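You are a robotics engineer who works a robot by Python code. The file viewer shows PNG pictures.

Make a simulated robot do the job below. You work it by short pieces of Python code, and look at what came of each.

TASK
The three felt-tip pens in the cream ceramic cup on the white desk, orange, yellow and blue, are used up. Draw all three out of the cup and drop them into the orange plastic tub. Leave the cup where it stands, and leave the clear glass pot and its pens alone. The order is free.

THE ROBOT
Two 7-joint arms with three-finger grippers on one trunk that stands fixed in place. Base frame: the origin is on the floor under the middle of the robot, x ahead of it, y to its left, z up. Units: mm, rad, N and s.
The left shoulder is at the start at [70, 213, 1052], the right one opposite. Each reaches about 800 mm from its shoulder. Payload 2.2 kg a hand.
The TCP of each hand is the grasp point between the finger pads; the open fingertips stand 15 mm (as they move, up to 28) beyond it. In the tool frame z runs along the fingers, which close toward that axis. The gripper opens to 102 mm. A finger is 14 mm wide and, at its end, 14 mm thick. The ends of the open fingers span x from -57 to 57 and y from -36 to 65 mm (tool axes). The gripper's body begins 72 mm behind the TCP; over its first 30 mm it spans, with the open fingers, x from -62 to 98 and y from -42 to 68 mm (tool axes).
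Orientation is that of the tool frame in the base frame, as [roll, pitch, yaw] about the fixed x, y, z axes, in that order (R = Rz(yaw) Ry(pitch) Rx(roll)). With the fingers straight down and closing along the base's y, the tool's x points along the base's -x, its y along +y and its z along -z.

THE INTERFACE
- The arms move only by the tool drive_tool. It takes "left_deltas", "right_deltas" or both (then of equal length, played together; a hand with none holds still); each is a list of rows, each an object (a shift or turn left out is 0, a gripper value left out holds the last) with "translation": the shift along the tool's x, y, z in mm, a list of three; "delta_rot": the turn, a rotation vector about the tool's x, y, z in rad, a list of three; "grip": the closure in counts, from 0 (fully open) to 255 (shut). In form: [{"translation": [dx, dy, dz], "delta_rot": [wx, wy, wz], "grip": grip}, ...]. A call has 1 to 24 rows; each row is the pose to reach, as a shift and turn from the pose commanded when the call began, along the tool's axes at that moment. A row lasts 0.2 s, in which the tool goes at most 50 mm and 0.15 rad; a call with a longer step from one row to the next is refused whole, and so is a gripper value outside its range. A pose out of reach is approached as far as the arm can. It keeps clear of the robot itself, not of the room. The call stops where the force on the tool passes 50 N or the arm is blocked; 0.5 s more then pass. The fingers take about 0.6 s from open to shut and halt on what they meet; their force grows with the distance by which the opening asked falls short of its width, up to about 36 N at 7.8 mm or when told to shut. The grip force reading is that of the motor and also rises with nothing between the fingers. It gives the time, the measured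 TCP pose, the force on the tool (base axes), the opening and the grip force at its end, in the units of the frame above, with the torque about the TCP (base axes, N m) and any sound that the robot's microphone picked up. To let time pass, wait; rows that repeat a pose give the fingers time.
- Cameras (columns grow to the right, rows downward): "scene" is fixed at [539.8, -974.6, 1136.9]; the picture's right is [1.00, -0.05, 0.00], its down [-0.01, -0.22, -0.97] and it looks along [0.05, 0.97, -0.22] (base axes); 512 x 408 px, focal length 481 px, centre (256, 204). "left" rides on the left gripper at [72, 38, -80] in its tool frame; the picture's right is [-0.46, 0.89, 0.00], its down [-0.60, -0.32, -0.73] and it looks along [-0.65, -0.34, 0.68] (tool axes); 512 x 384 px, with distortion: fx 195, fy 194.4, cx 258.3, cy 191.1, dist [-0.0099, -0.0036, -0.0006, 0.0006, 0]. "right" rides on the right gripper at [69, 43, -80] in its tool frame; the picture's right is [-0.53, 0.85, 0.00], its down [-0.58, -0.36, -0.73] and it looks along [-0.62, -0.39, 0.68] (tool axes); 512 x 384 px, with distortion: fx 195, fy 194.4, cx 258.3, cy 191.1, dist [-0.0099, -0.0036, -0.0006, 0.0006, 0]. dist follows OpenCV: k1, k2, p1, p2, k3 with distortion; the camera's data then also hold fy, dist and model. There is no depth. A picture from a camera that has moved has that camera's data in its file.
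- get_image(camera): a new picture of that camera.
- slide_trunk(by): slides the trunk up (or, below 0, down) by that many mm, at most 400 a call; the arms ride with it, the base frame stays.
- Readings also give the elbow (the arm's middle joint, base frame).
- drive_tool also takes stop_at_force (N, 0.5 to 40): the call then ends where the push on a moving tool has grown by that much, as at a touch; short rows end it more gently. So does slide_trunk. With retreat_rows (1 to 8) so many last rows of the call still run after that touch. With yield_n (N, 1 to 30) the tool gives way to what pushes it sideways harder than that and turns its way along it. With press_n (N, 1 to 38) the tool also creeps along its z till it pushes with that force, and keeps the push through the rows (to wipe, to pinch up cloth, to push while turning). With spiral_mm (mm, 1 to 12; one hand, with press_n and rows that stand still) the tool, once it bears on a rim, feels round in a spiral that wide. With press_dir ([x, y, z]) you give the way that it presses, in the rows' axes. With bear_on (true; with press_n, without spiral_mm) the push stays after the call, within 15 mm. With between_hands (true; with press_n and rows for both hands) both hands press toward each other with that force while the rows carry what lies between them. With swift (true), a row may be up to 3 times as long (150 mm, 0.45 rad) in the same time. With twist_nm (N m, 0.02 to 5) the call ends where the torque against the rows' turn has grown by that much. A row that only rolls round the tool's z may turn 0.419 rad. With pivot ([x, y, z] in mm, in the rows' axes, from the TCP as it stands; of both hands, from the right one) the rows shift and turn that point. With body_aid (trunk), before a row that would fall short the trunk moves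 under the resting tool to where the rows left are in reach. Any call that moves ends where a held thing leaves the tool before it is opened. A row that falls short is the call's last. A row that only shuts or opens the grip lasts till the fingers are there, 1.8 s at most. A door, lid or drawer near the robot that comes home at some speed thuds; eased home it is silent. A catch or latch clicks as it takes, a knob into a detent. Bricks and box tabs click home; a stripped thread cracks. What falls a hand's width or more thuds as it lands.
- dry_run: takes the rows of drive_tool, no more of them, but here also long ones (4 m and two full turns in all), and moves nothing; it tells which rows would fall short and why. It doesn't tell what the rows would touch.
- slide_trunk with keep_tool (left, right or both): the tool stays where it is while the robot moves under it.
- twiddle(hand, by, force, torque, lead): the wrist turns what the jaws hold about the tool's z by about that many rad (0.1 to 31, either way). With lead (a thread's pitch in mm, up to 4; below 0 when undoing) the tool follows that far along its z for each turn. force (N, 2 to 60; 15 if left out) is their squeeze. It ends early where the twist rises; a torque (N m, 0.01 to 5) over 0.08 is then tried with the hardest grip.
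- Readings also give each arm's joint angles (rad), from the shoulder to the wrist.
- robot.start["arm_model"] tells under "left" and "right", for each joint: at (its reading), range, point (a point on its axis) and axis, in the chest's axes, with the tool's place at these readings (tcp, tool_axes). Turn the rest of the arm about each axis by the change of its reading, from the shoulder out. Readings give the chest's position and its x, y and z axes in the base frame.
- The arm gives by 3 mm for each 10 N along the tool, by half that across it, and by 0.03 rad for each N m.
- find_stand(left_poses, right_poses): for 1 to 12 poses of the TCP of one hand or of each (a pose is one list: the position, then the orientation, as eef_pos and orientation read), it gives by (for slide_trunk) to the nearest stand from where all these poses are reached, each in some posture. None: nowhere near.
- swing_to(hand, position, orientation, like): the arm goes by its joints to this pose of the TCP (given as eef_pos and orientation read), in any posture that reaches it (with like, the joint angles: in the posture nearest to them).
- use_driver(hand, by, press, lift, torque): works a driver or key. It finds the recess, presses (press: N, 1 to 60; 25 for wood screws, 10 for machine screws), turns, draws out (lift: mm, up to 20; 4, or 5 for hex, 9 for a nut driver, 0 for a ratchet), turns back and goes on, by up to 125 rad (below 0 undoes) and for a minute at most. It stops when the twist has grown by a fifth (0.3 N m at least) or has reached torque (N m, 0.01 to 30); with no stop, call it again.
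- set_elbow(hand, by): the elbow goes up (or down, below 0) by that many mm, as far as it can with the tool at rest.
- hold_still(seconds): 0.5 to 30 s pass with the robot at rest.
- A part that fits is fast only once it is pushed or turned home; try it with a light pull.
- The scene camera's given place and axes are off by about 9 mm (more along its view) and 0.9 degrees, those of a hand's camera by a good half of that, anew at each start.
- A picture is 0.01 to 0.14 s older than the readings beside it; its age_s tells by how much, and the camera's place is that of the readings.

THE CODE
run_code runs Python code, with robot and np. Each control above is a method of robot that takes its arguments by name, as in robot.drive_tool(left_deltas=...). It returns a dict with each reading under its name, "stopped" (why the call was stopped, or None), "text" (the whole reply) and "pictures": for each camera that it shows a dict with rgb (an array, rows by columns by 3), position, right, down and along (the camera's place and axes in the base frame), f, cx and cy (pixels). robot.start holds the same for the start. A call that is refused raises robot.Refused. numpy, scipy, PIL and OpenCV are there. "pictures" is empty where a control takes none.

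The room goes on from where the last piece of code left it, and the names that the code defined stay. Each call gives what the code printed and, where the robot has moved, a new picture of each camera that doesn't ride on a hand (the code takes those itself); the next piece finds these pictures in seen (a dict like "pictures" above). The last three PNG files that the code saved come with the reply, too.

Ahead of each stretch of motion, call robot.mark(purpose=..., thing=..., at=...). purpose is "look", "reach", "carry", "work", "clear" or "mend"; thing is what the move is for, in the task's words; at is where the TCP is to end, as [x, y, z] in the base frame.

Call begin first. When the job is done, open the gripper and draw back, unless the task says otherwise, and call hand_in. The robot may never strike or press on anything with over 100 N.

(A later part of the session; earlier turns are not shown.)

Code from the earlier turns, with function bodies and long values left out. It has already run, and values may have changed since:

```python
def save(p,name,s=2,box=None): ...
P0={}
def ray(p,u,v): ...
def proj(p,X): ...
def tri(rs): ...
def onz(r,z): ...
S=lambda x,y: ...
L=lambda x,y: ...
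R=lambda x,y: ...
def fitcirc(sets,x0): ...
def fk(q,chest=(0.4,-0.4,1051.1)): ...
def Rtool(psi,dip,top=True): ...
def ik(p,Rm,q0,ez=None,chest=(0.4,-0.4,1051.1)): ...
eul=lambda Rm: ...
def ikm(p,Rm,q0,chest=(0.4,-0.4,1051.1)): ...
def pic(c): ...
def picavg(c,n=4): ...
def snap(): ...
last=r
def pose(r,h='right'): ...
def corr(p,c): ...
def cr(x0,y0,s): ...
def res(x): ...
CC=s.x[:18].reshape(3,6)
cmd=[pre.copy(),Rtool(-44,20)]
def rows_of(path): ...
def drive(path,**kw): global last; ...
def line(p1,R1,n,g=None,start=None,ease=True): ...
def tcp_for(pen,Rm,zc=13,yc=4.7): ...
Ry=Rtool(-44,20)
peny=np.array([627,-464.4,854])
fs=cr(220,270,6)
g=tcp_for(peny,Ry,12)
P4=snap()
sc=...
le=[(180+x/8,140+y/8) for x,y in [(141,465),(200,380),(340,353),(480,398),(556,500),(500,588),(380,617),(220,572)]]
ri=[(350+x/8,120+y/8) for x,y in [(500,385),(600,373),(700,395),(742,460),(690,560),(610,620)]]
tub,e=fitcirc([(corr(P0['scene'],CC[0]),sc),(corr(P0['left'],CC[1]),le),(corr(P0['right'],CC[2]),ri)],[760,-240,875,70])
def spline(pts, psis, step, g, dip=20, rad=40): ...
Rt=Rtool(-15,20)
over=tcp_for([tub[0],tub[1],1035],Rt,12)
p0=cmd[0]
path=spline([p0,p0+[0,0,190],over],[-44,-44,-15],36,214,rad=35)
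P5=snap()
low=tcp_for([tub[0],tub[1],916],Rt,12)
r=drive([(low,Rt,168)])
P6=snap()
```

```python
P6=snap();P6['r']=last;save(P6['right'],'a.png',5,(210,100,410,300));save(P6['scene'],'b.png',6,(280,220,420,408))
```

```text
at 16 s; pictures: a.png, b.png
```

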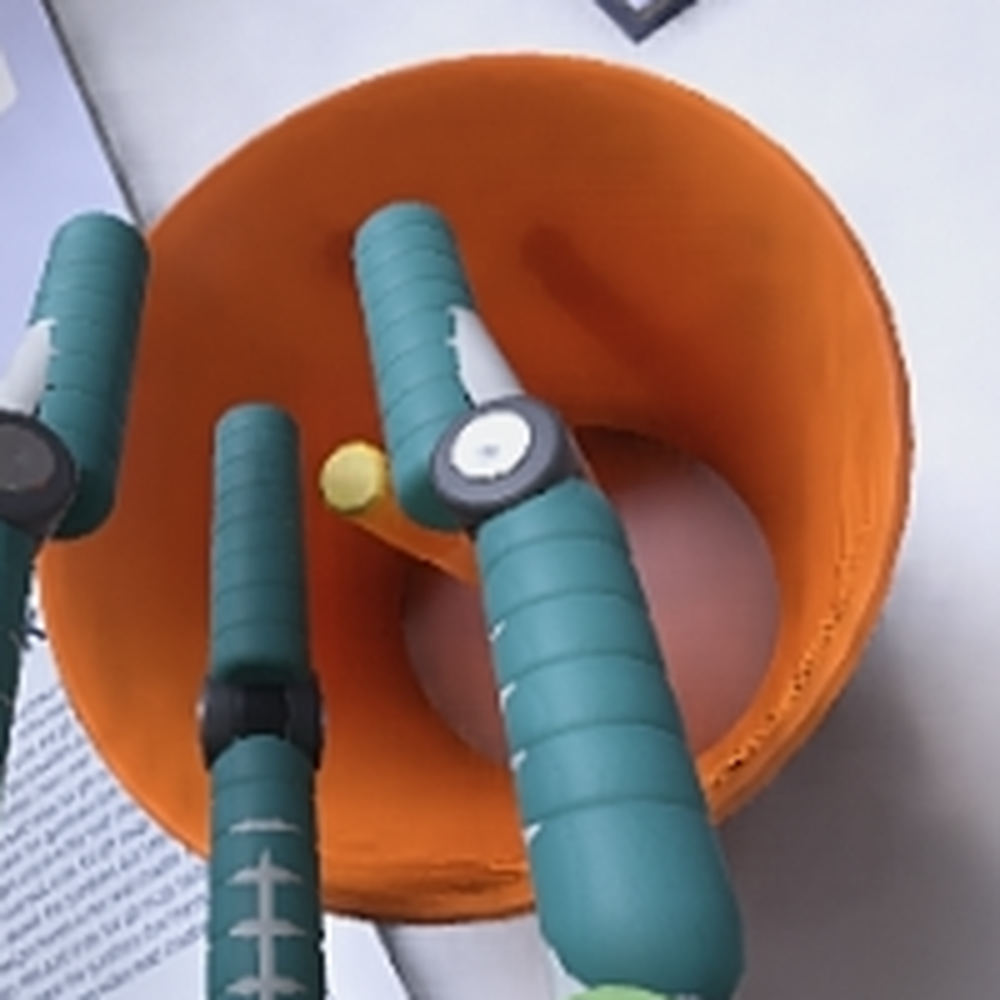

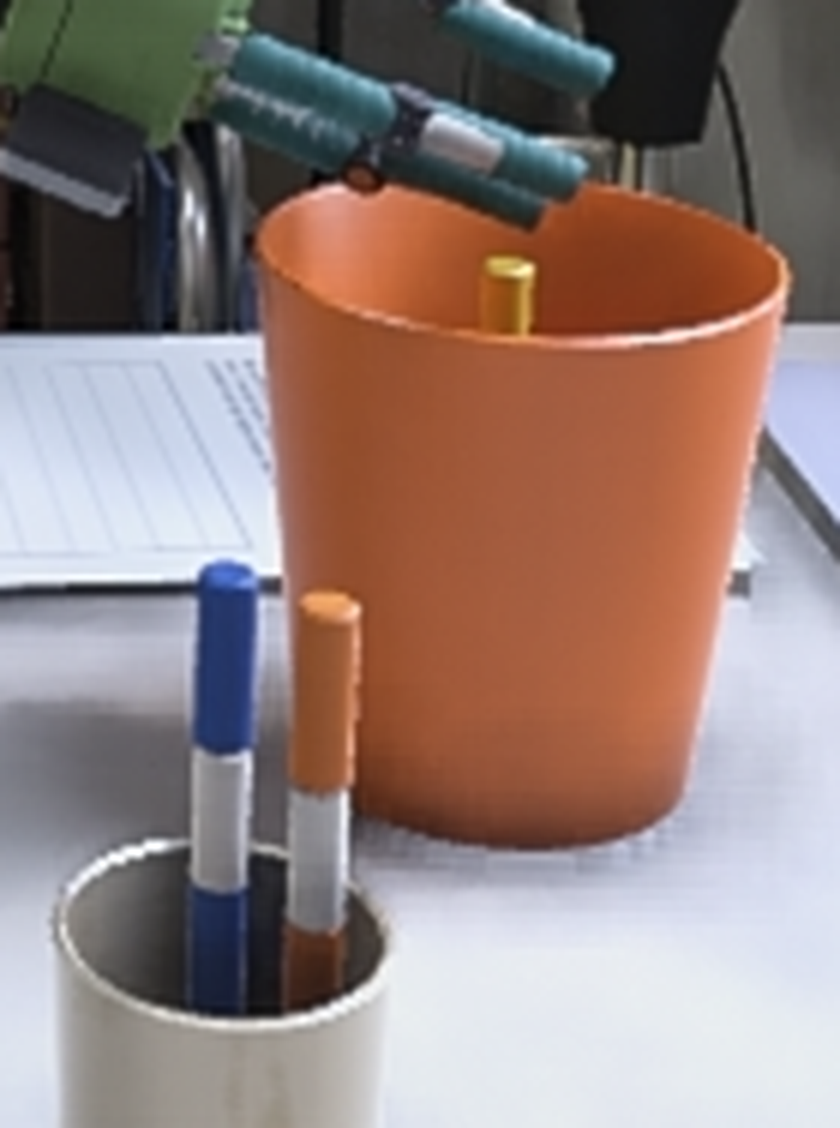

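```python
Yt,e=tri([ray(corr(P6['right'],CC[2]),*cr(210,100,5)(354,479)),ray(corr(P6['scene'],CC[0]),*cr(280,220,6)(510,266))]);print(Yt,e)
Rb=Rtool(-34,20);penb=np.array([643.3,-430.3,854.5])
robot.mark(purpose='reach',thing='blue felt-tip pen',at=tcp_for(penb,Rb,15,5.5).tolist())
pb=tcp_for(penb,Rb,55,5.5);p0=cmd[0]
path=spline([p0,p0+[-45,-30,28],[625,-335,930],tcp_for(penb,Rb,80,5.5)+[0,0,5],pb],[-15,-19,-31,-34,-34],32,168,rad=35)
print(len(path),robot.dry_run(right_deltas=rows_of(path))['text'])
r=drive(path)
P7=snap();P7['r']=r
save(P7['right'],'a.png',5,(160,80,360,280));save(P7['scene'],'b.png',6,(220,270,370,408))
```

```text
[ 758.596 -233.01   876.862] [np.float64(0.3218682829779304), np.float64(0.3218682829778037)]
11 every row is in reach
stopped None t 19.4 pos [ 602.1 -397.7  873. ] err [-1.428 -0.861 -0.311] [0.001 0.    0.004] F [-0.3, 0.1, -0.4] w 32.4 gf 0.1 elbow [196.5, -392.6, 1041.7] q [0.466, 0.703, -0.876, 1.386, -0.485, -1.031, -1.443] chest 1253.1 ["right joints allow a turn about the tool's z of: [4.363, -2.443]"]
at 19 s; pictures: scene, a.png, b.png
```

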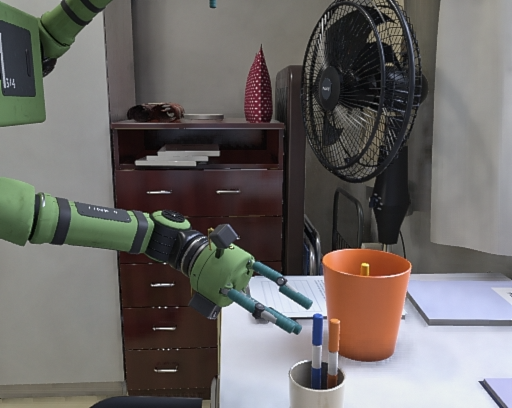

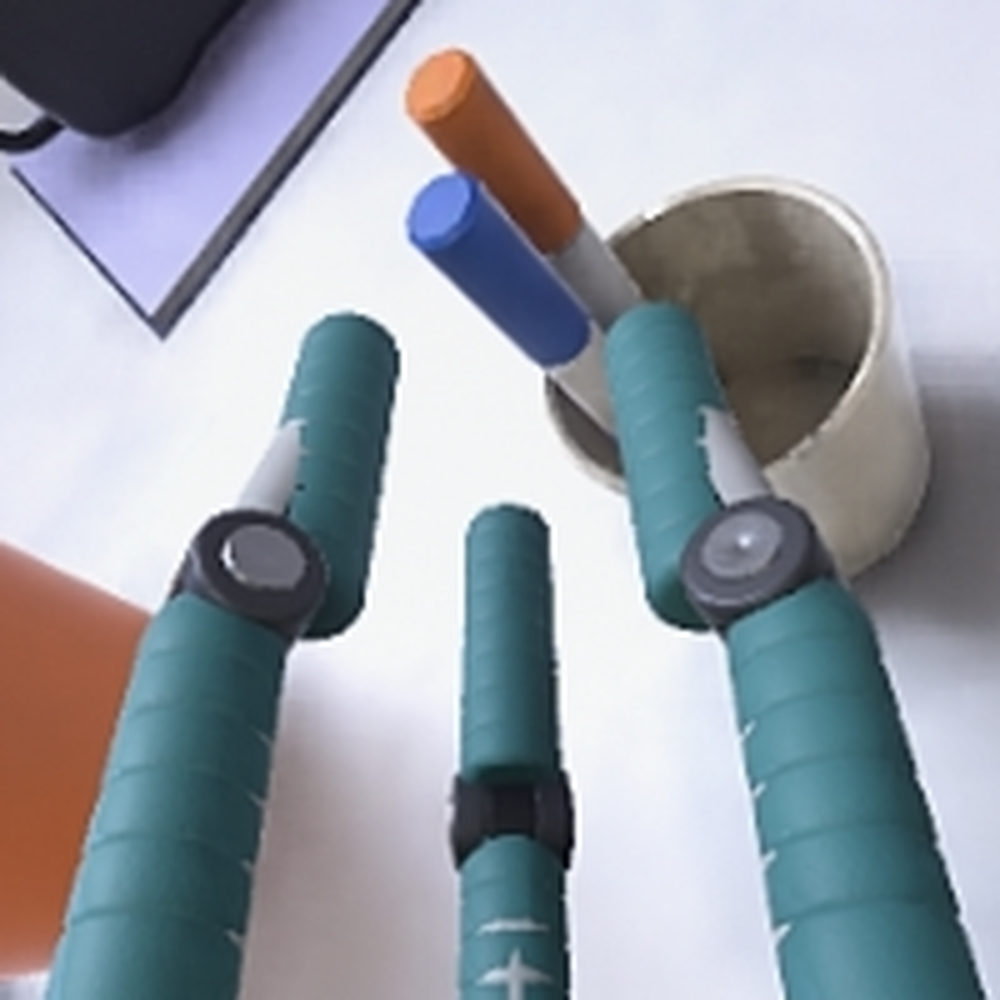

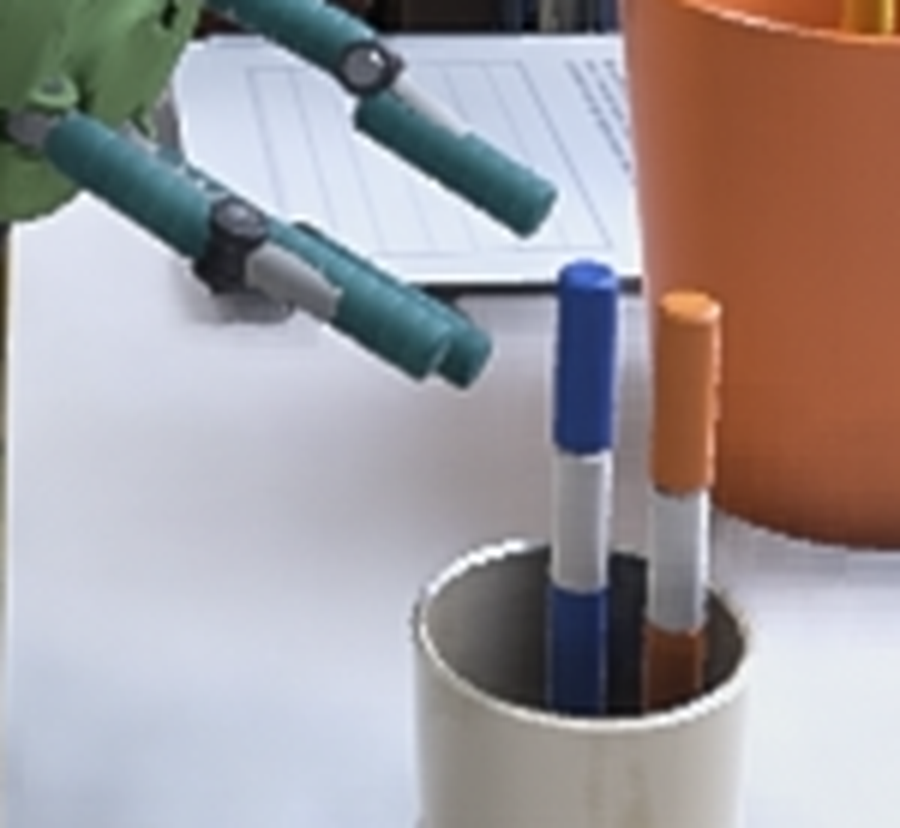

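```python
fr=cr(160,80,5);t,Rm=pose(P7['r']);M={}
for k,(a,b) in dict(bt=((440,210),(588,273)),ot=((438,85),(690,305)),A=((351,349),(540,211))).items():
    X,e=tri([ray(corr(P7['right'],CC[2]),*fr(*a)),ray(corr(P7['scene'],CC[0]),*fs(*b))]);M[k]=X;print(k,X,np.round(e,1),'tool',Rm.T@(X-t))
assert np.linalg.norm(M['bt'][:2]-penb[:2])<2
penb[:2]=(penb[:2]+M['bt'][:2])/2
g=tcp_for(penb,Rb,14.5,5.2)
r=drive(line(g,Rb,4,168)+[(g,Rb,214)])
P8=snap();P8['r']=r
save(P8['right'],'a.png',5,(160,80,360,280));save(P8['scene'],'b.png',6,(220,270,370,408))
```

```text
bt [ 643.177 -429.578  878.884] [0.1 0.1] tool [23.305  3.652 46.709]
ot [ 661.142 -446.099  878.663] [0.6 0.6] tool [31.367  7.396 69.44 ]
A [ 636.723 -406.093  882.709] [0.1 0.1] tool [ 20.573 -12.283  28.095]
stopped None t 21.2 pos [ 633.8 -418.2  860.8] err [-1.05  -0.191  1.341] [0.001 0.    0.003] F [0.4, -0.1, 0.4] w 17.1 gf 13.5 elbow [218.1, -374.5, 1041.1] q [0.55, 0.637, -0.881, 1.157, -0.51, -0.888, -1.414] chest 1253.0 ["right joints allow a turn about the tool's z of: [6.109, -2.443]"]
at 21 s; pictures: scene, a.png, b.png
```

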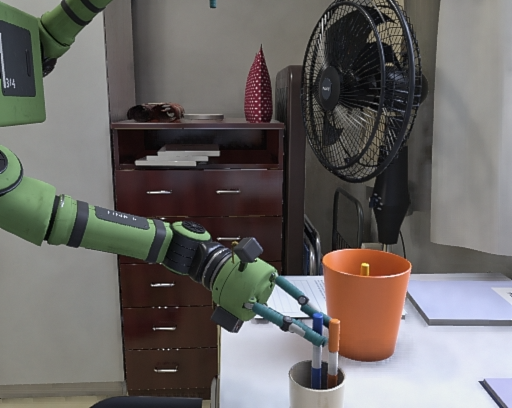

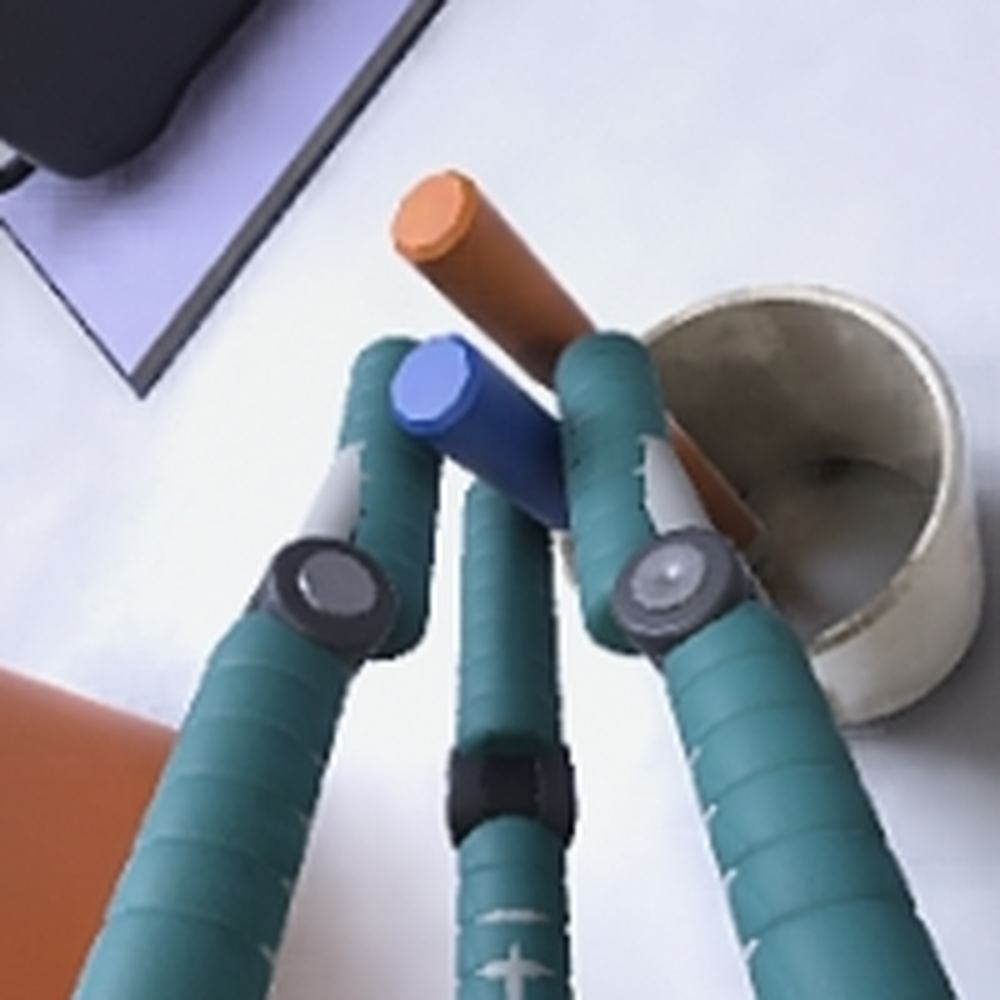

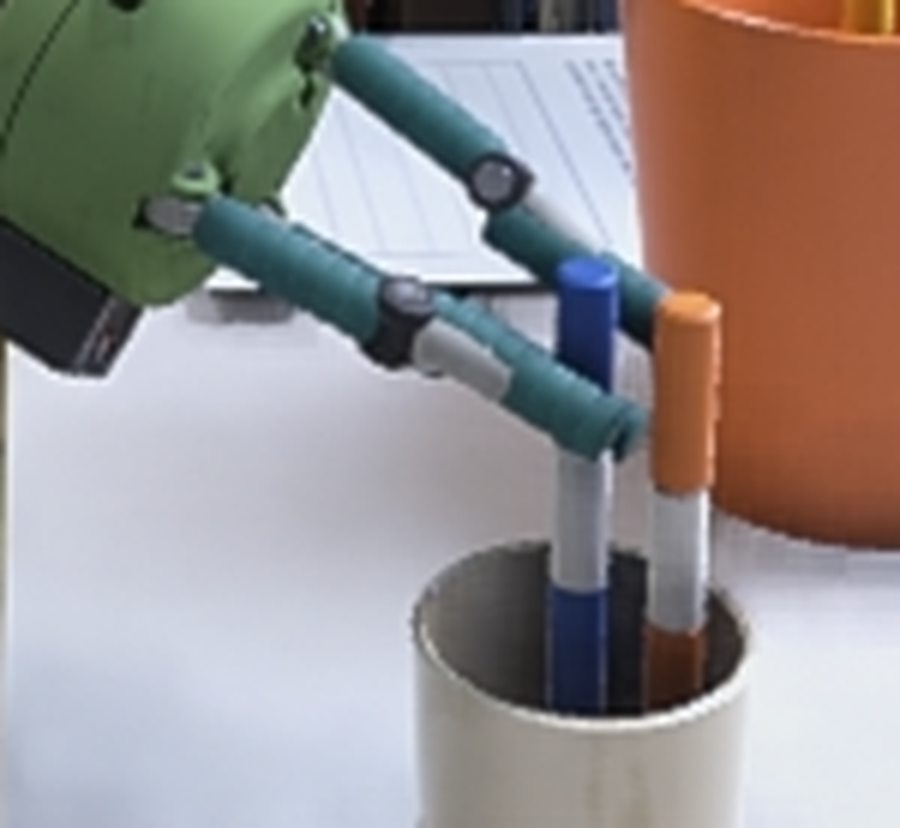

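```python
low=tcp_for([766,-262,918],Rt,15,5);p0=cmd[0]
path=spline([p0,p0+[0,0,172],low+[0,0,110],low],[-34,-34,-15,-15],34,214,rad=35)
print(len(path),robot.dry_run(right_deltas=rows_of(path))['text'])
robot.mark(purpose='carry',thing='blue felt-tip pen',at=low.tolist())
r=drive(path)
P9=snap();save(P9['right'],'a.png',5,(200,100,400,300));save(P9['scene'],'b.png',5,(270,200,420,408))
```

```text
16 every row is in reach
stopped None t 24.9 pos [ 752.4 -254.4  922.9] err [-1.279 -0.878 -0.23 ] [-0.001 -0.004  0.   ] F [-0.5, 0.0, 0.2] w 17.1 gf 13.7 elbow [302.5, -286.5, 1071.6] q [0.857, 0.314, -0.953, 0.846, -0.426, -0.646, -1.682] chest 1253.1 ["right joints allow a turn about the tool's z of: [4.538, -2.269]"]
at 25 s; pictures: scene, a.png, b.png
```

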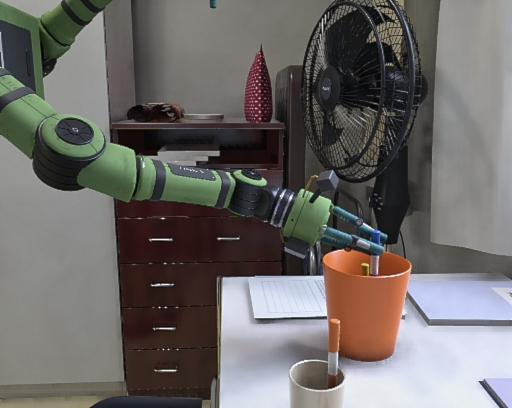

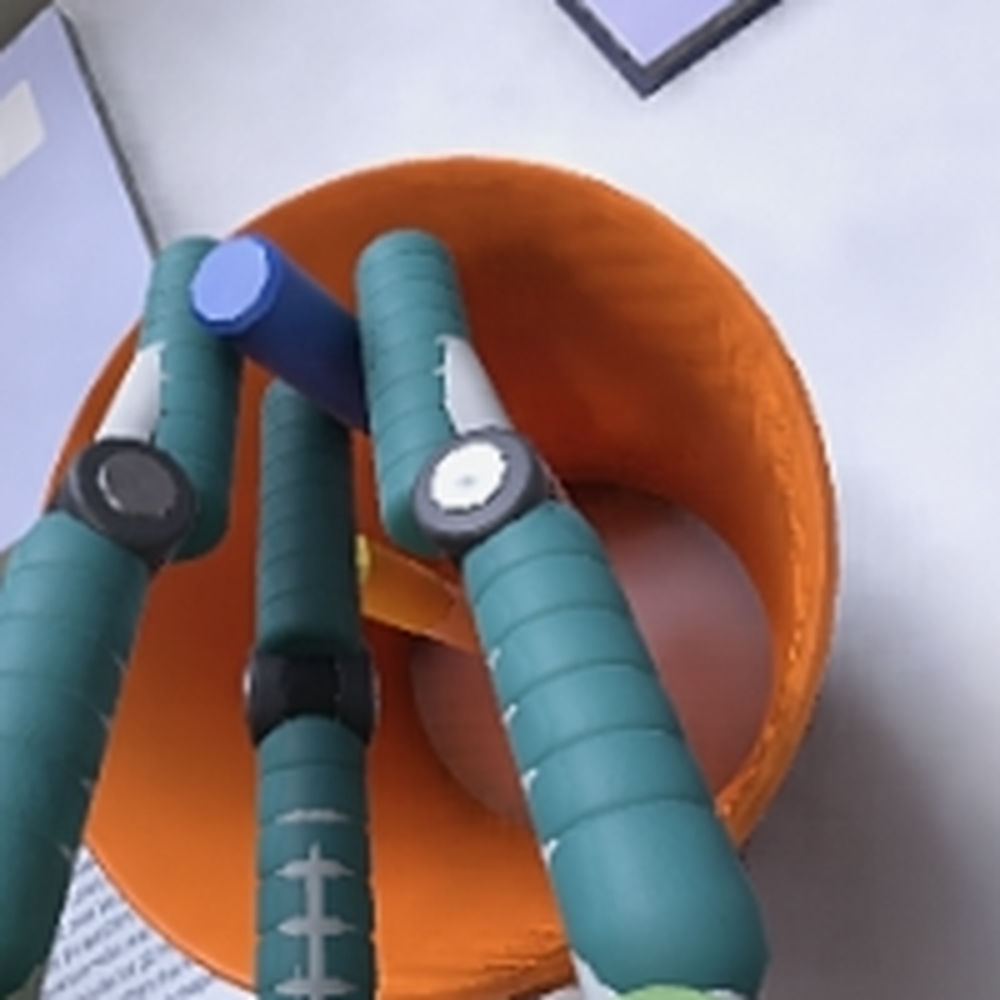

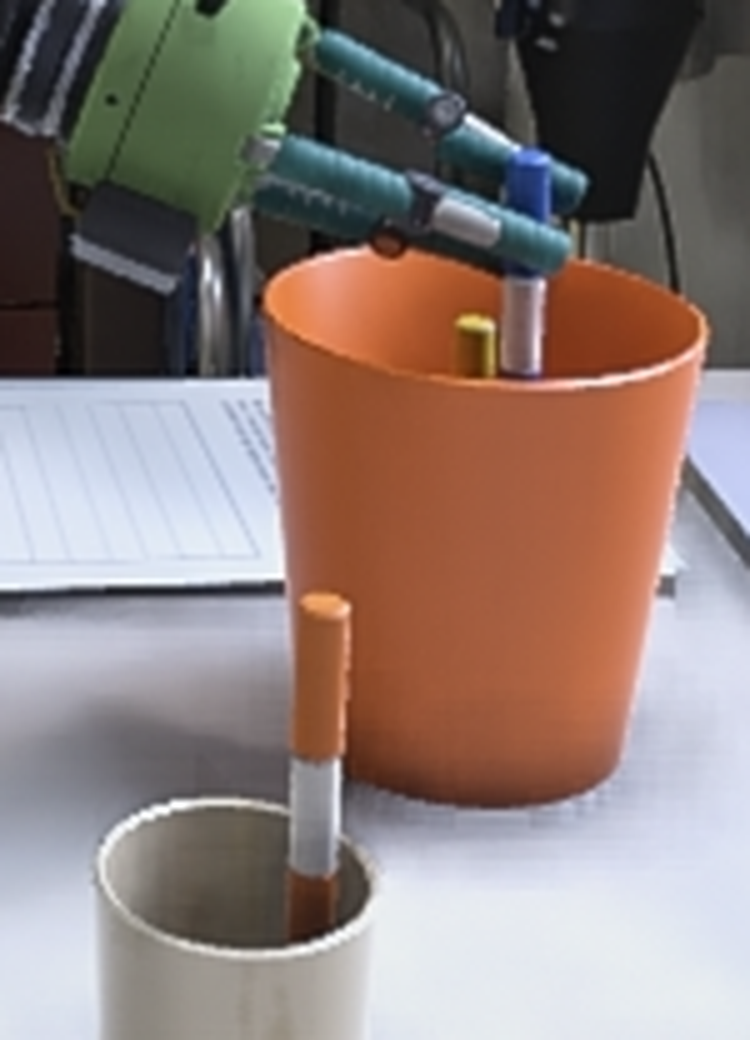

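```python
robot.mark(purpose='clear',thing='blue felt-tip pen',at=low.tolist())
r=drive([(low,Rt,168)])
P10=snap();save(P10['right'],'c.png',5,(200,100,400,300))
assert r['right_width']>30
Ro=Rtool(-28,20);peno=np.array([661.1,-446.3,854.])
robot.mark(purpose='reach',thing='orange felt-tip pen',at=tcp_for(peno,Ro,12,5).tolist())
po=tcp_for(peno,Ro,53,5);p0=cmd[0]
path=spline([p0,p0+[-45,-30,26],[640,-360,928],tcp_for(peno,Ro,78,5)+[0,0,5],po],[-15,-18,-26,-28,-28],32,168,rad=35)
print(len(path),robot.dry_run(right_deltas=rows_of(path))['text'])
r=drive(path)
P11=snap();P11['r']=r
save(P11['right'],'a.png',5,(160,80,360,280));save(P11['scene'],'b.png',6,(220,270,370,408))
```

```text
stopped None t 25.6 pos [ 752.2 -254.1  922.4] err [-1.479 -0.578 -0.73 ] [-0.001 -0.004  0.   ] F [0.2, -0.3, -0.8] w 33.1 gf 0.1 elbow [302.5, -286.5, 1071.6] q [0.857, 0.312, -0.953, 0.845, -0.428, -0.646, -1.681] chest 1253.0 ["right joints allow a turn about the tool's z of: [4.538, -2.269]"]
11 every row is in reach
stopped None t 28.6 pos [ 622.1 -419.4  873.2] err [ 2.627 -0.896  1.073] [ 0.001 -0.001  0.001] F [-0.1, 0.3, -0.7] w 33.1 gf 0.2 elbow [195.5, -397.9, 1048.0] q [0.471, 0.742, -0.84, 1.309, -0.489, -0.82, -1.457] chest 1253.0 ["right joints allow a turn about the tool's z of: [5.061, -2.443]"]
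at 29 s; pictures: scene, c.png, a.png, b.png
```

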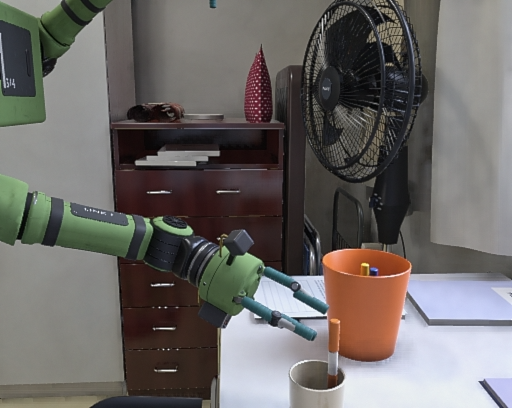

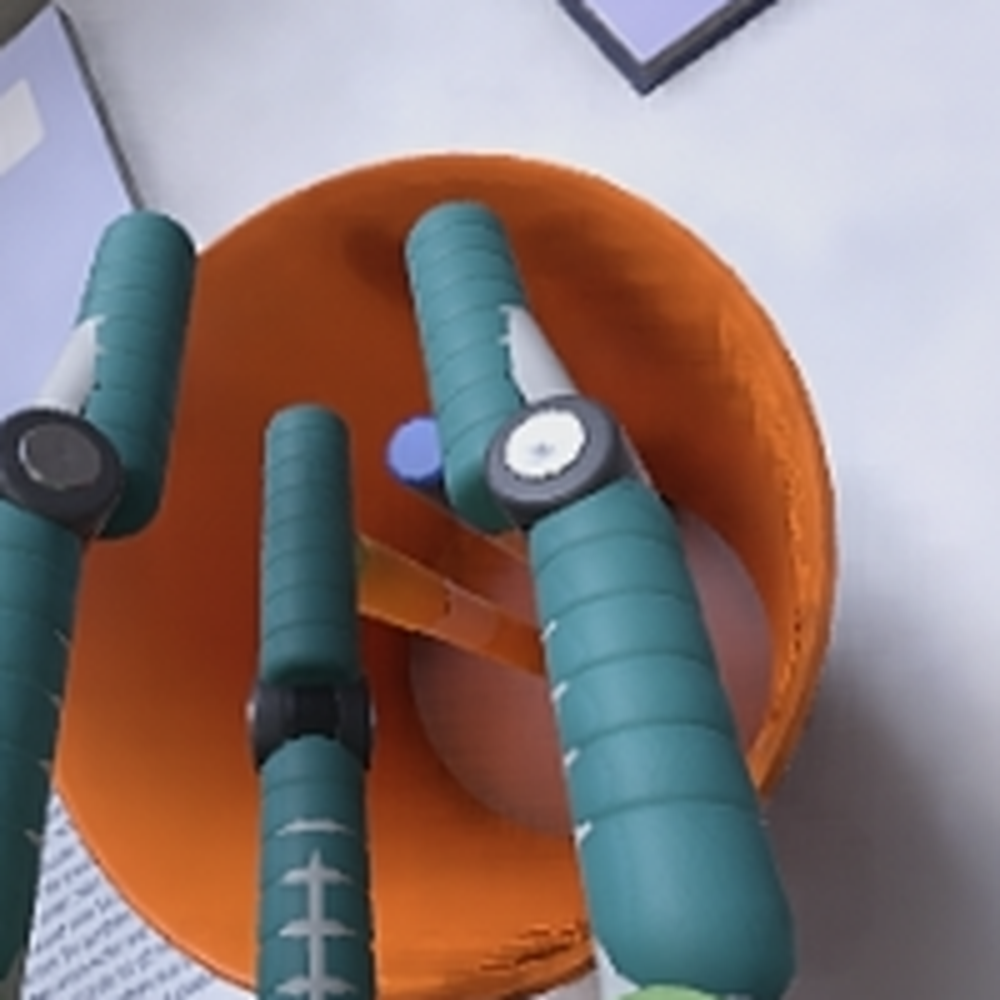

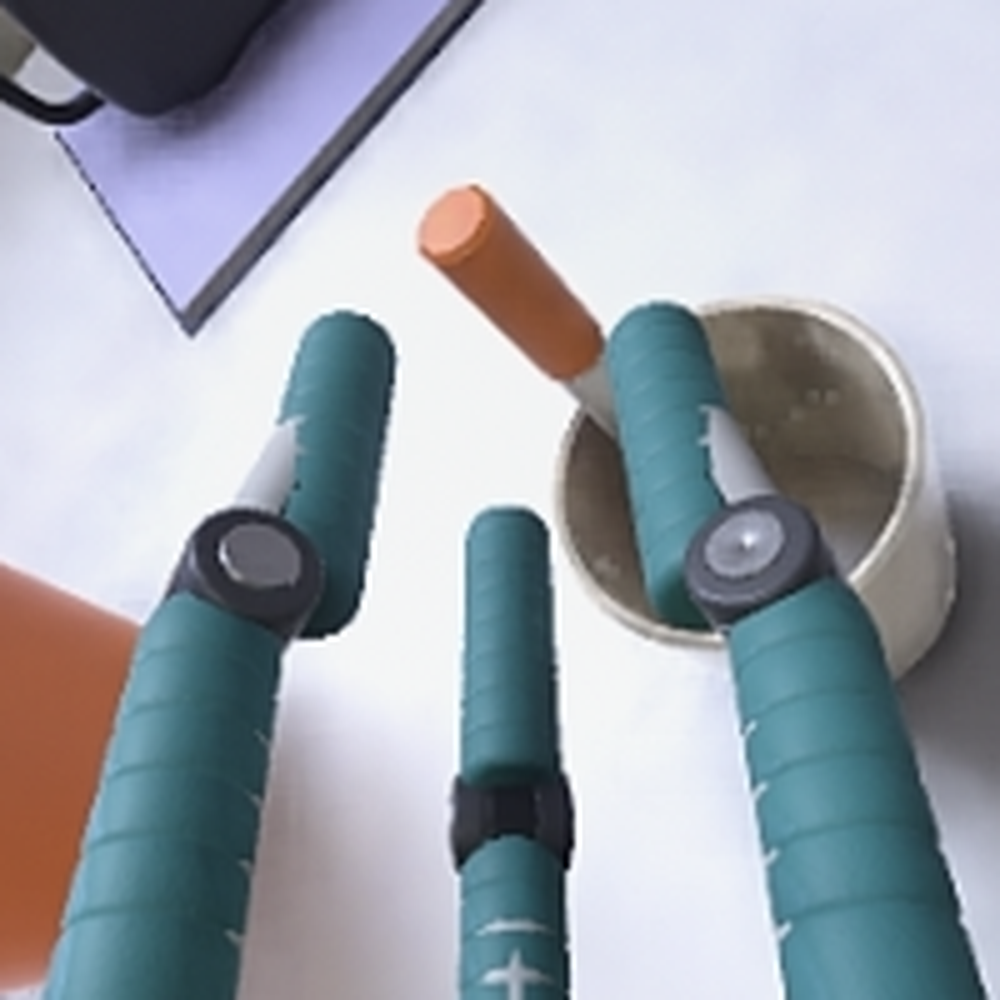

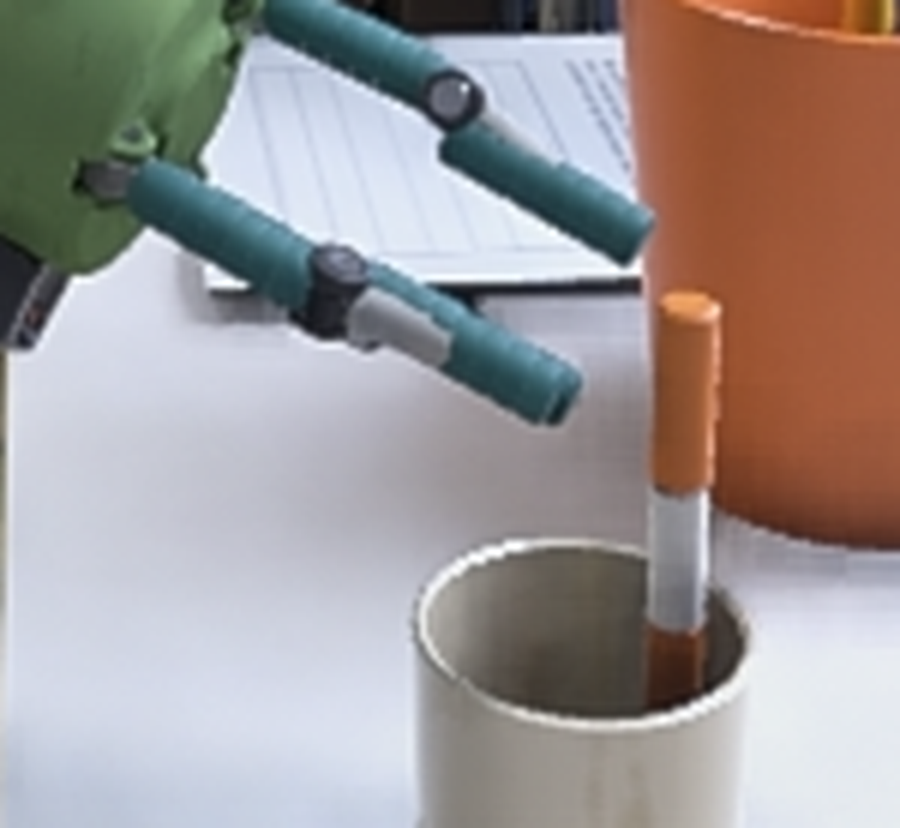

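```python
t,Rm=pose(P11['r'])
X,e=tri([ray(corr(P11['right'],CC[2]),*fr(452,222)),ray(corr(P11['scene'],CC[0]),*fs(690,305))]);print(X,e,Rm.T@(X-t))
assert np.linalg.norm(X[:2]-peno[:2])<2.5
g=tcp_for(peno,Ro,13,5)
r=drive(line(g,Ro,4,168)+[(g,Ro,214)])
P12=snap()
save(P12['right'],'a.png',5,(160,80,360,280));save(P12['scene'],'b.png',6,(250,240,420,408))
```

```text
[ 661.738 -445.713  879.2  ] [np.float64(0.22014975417050087), np.float64(0.22014975417076457)] [21.827  4.663 42.443]
stopped None t 30.3 pos [ 652.6 -437.   857.5] err [-0.061 -0.85  -0.946] [ 0.003 -0.001 -0.   ] F [1.0, -0.1, 0.5] w 17.3 gf 10.5 elbow [224.4, -377.4, 1047.2] q [0.571, 0.642, -0.845, 1.033, -0.555, -0.663, -1.408] chest 1253.0 ["right joints allow a turn about the tool's z of: [6.283, -2.443]"]
at 30 s; pictures: scene, a.png, b.png
```

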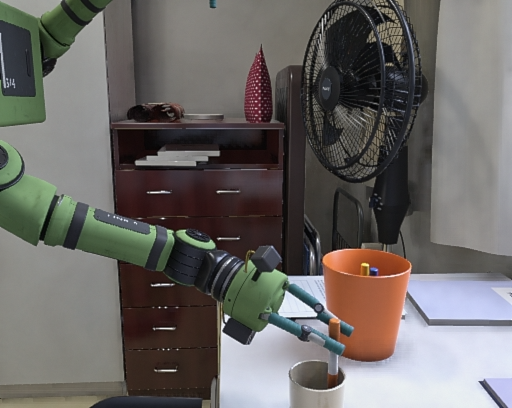

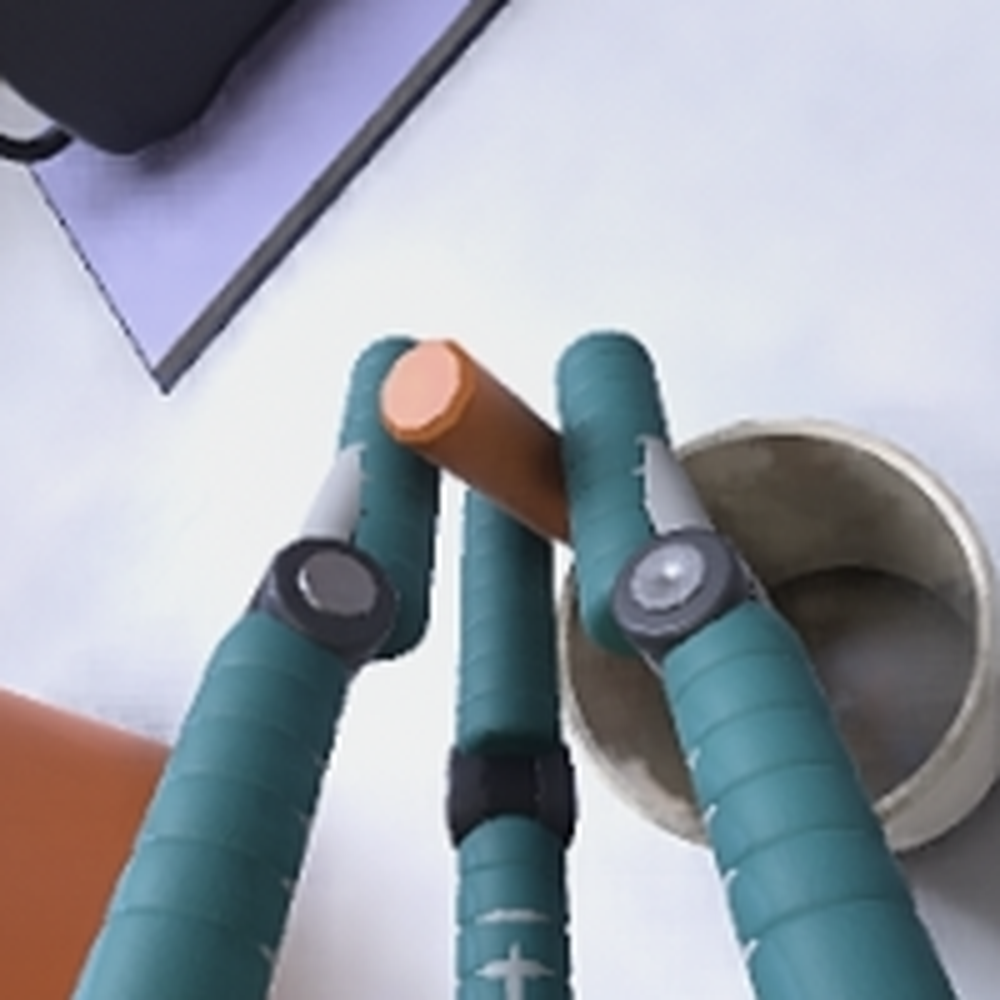

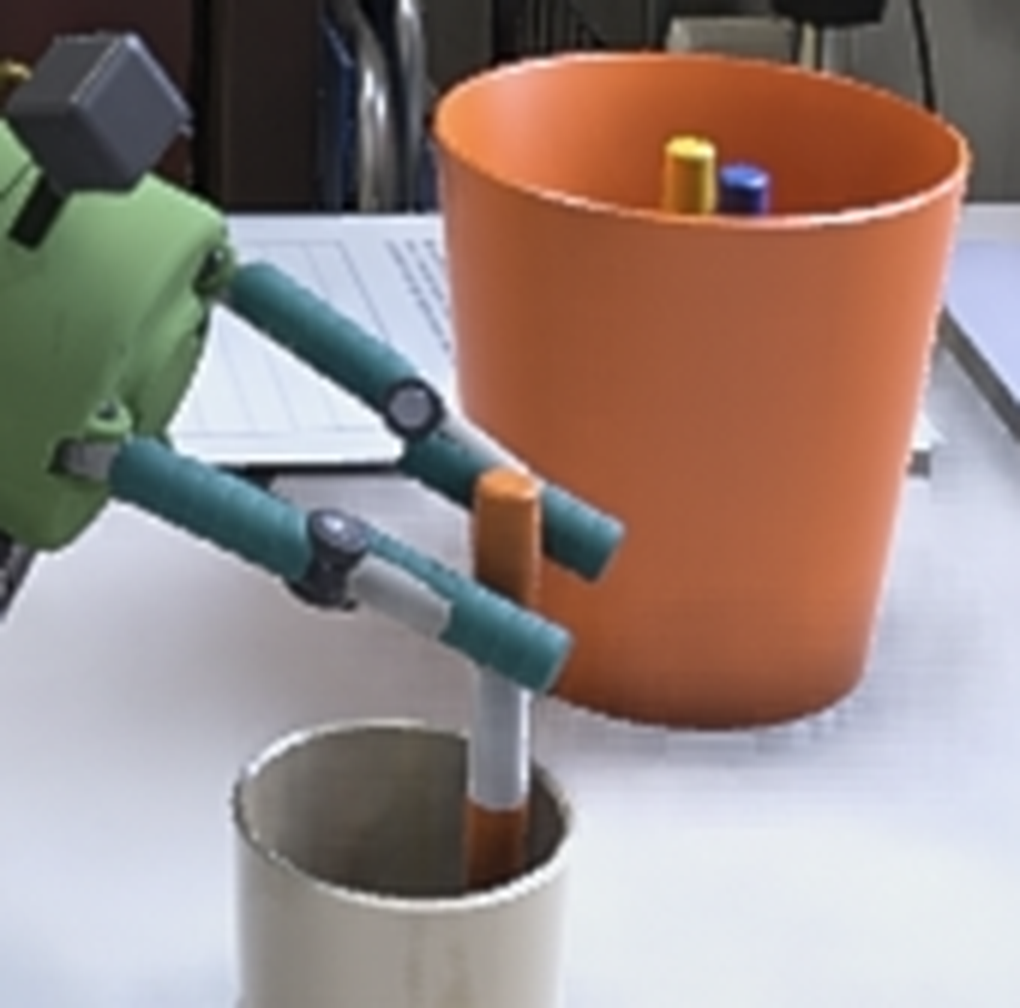

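```python
low=tcp_for([736,-253,918],Rt,13,5);p0=cmd[0]
path=spline([p0,p0+[0,0,130],low+[0,0,116],low],[-28,-28,-15,-15],34,214,rad=35)
print(len(path),robot.dry_run(right_deltas=rows_of(path))['text'])
robot.mark(purpose='carry',thing='orange felt-tip pen',at=low.tolist())
r=drive(path)
P13=snap();save(P13['right'],'a.png',5,(190,80,400,290));save(P13['scene'],'b.png',5,(270,200,420,408))
```

```text
15 every row is in reach
stopped None t 33.9 pos [ 726.5 -245.   923.3] err [1.006 0.009 0.854] [-0.     0.001  0.004] F [0.4, 0.3, -0.9] w 16.6 gf 10.8 elbow [285.6, -305.7, 1059.7] q [0.789, 0.398, -0.977, 1.07, -0.386, -0.766, -1.702] chest 1253.1 ["right joints allow a turn about the tool's z of: [3.491, -2.269]"]
at 34 s; pictures: scene, a.png, b.png
```

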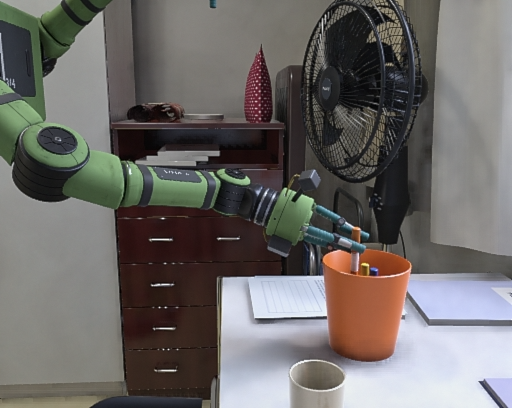

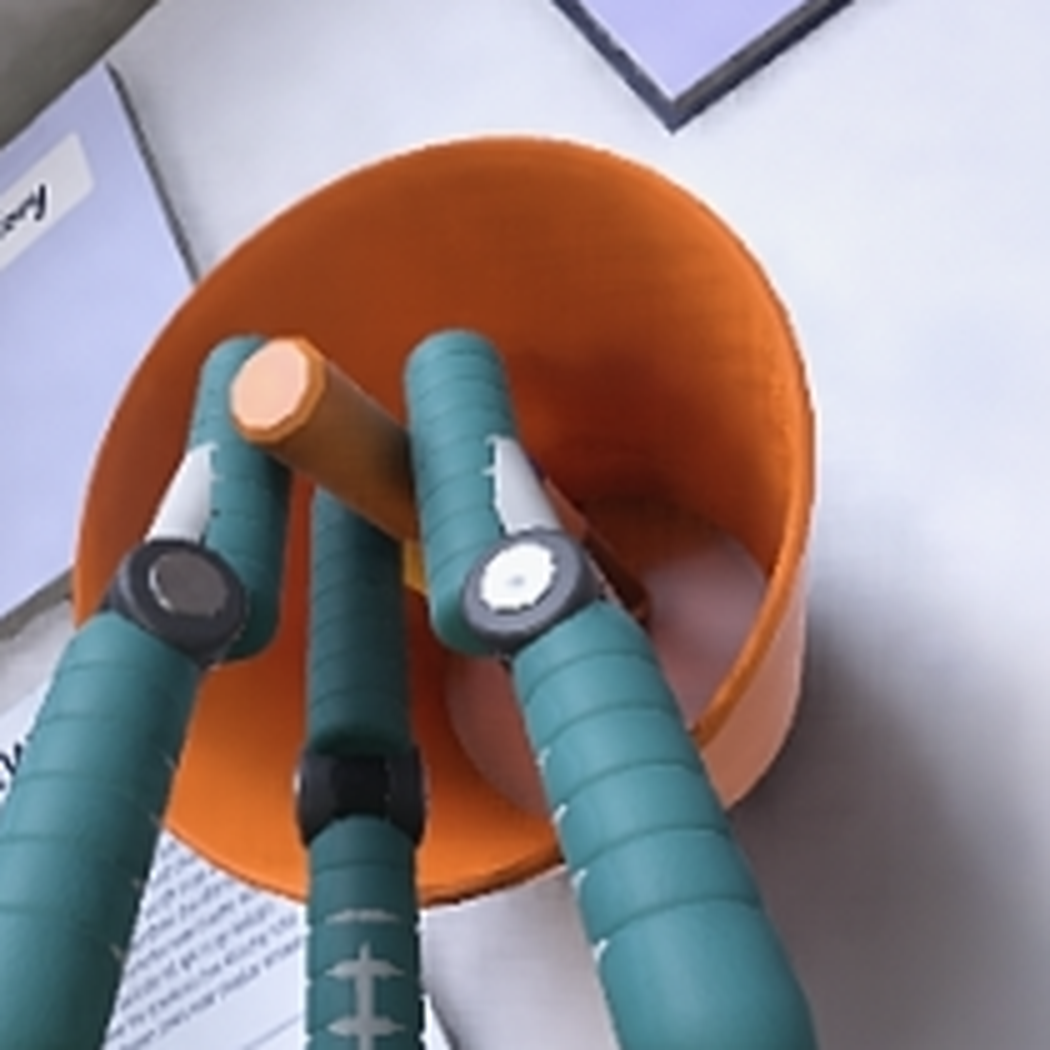

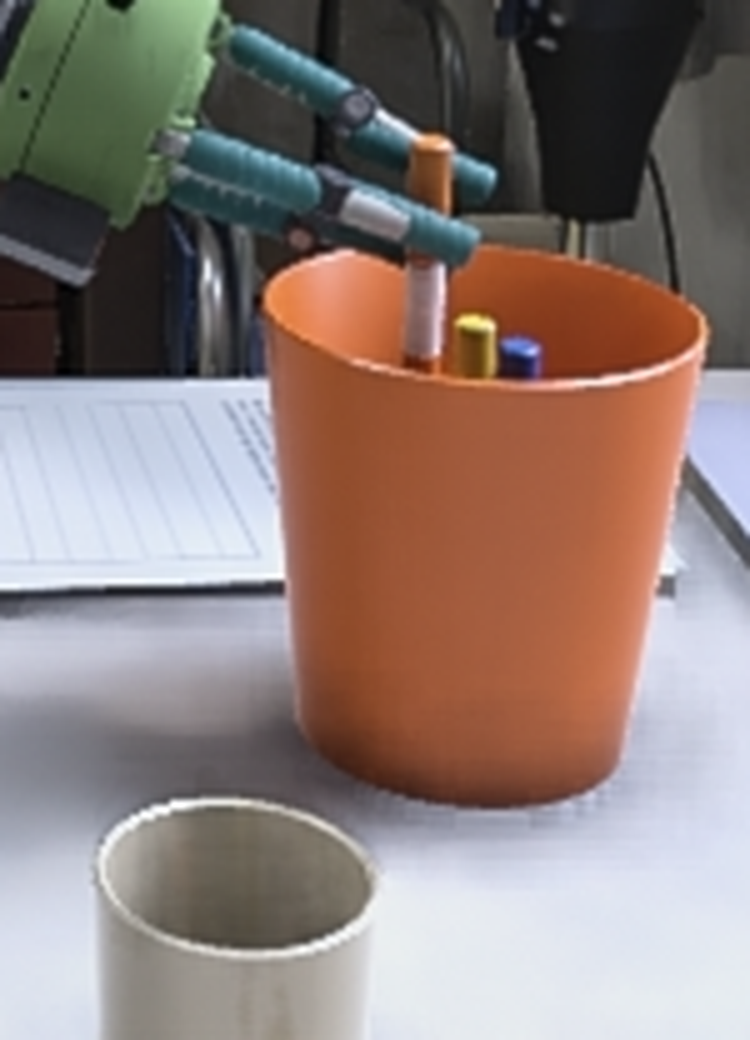

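```python
end=low+[-125,-20,110]
robot.mark(purpose='clear',thing='orange felt-tip pen',at=end.tolist())
r=drive([(low,Rt,168)])
P14=snap();save(P14['right'],'c.png',5,(190,80,400,290))
path=spline([low,low+[-25,0,55],end],[-15,-15,-15],32,168,rad=30)
gs=[168,168,140,80,20]+[0]*10
path=[(p,Rm,g) for (p,Rm,_),g in zip(path,gs)]
r=drive(path)
P15=snap();save(P15['left'],'a.png',4,(120,100,320,280));save(P15['scene'],'b.png',5,(270,200,420,408))
```

```text
stopped None t 34.4 pos [ 726.5 -244.9  923.2] err [1.006 0.109 0.754] [-0.     0.001  0.004] F [-0.5, -0.6, 0.0] w 33.0 gf 0.0 elbow [285.6, -305.7, 1059.7] q [0.789, 0.398, -0.977, 1.068, -0.386, -0.766, -1.702] chest 1253.0 ["right joints allow a turn about the tool's z of: [3.491, -2.269]"]
stopped None t 36.9 pos [ 599.8 -264.9 1032.3] err [-0.694  0.109 -0.146] [-0.     0.002  0.   ] F [0.7, -0.8, -0.9] w 100.0 gf 0.0 elbow [216.4, -417.5, 1084.0] q [0.637, 0.817, -0.901, 1.981, -0.152, -1.251, -1.85] chest 1253.0 ["right joints allow a turn about the tool's z of: [3.316, -2.094]"]
at 37 s; pictures: scene, c.png, a.png, b.png
```

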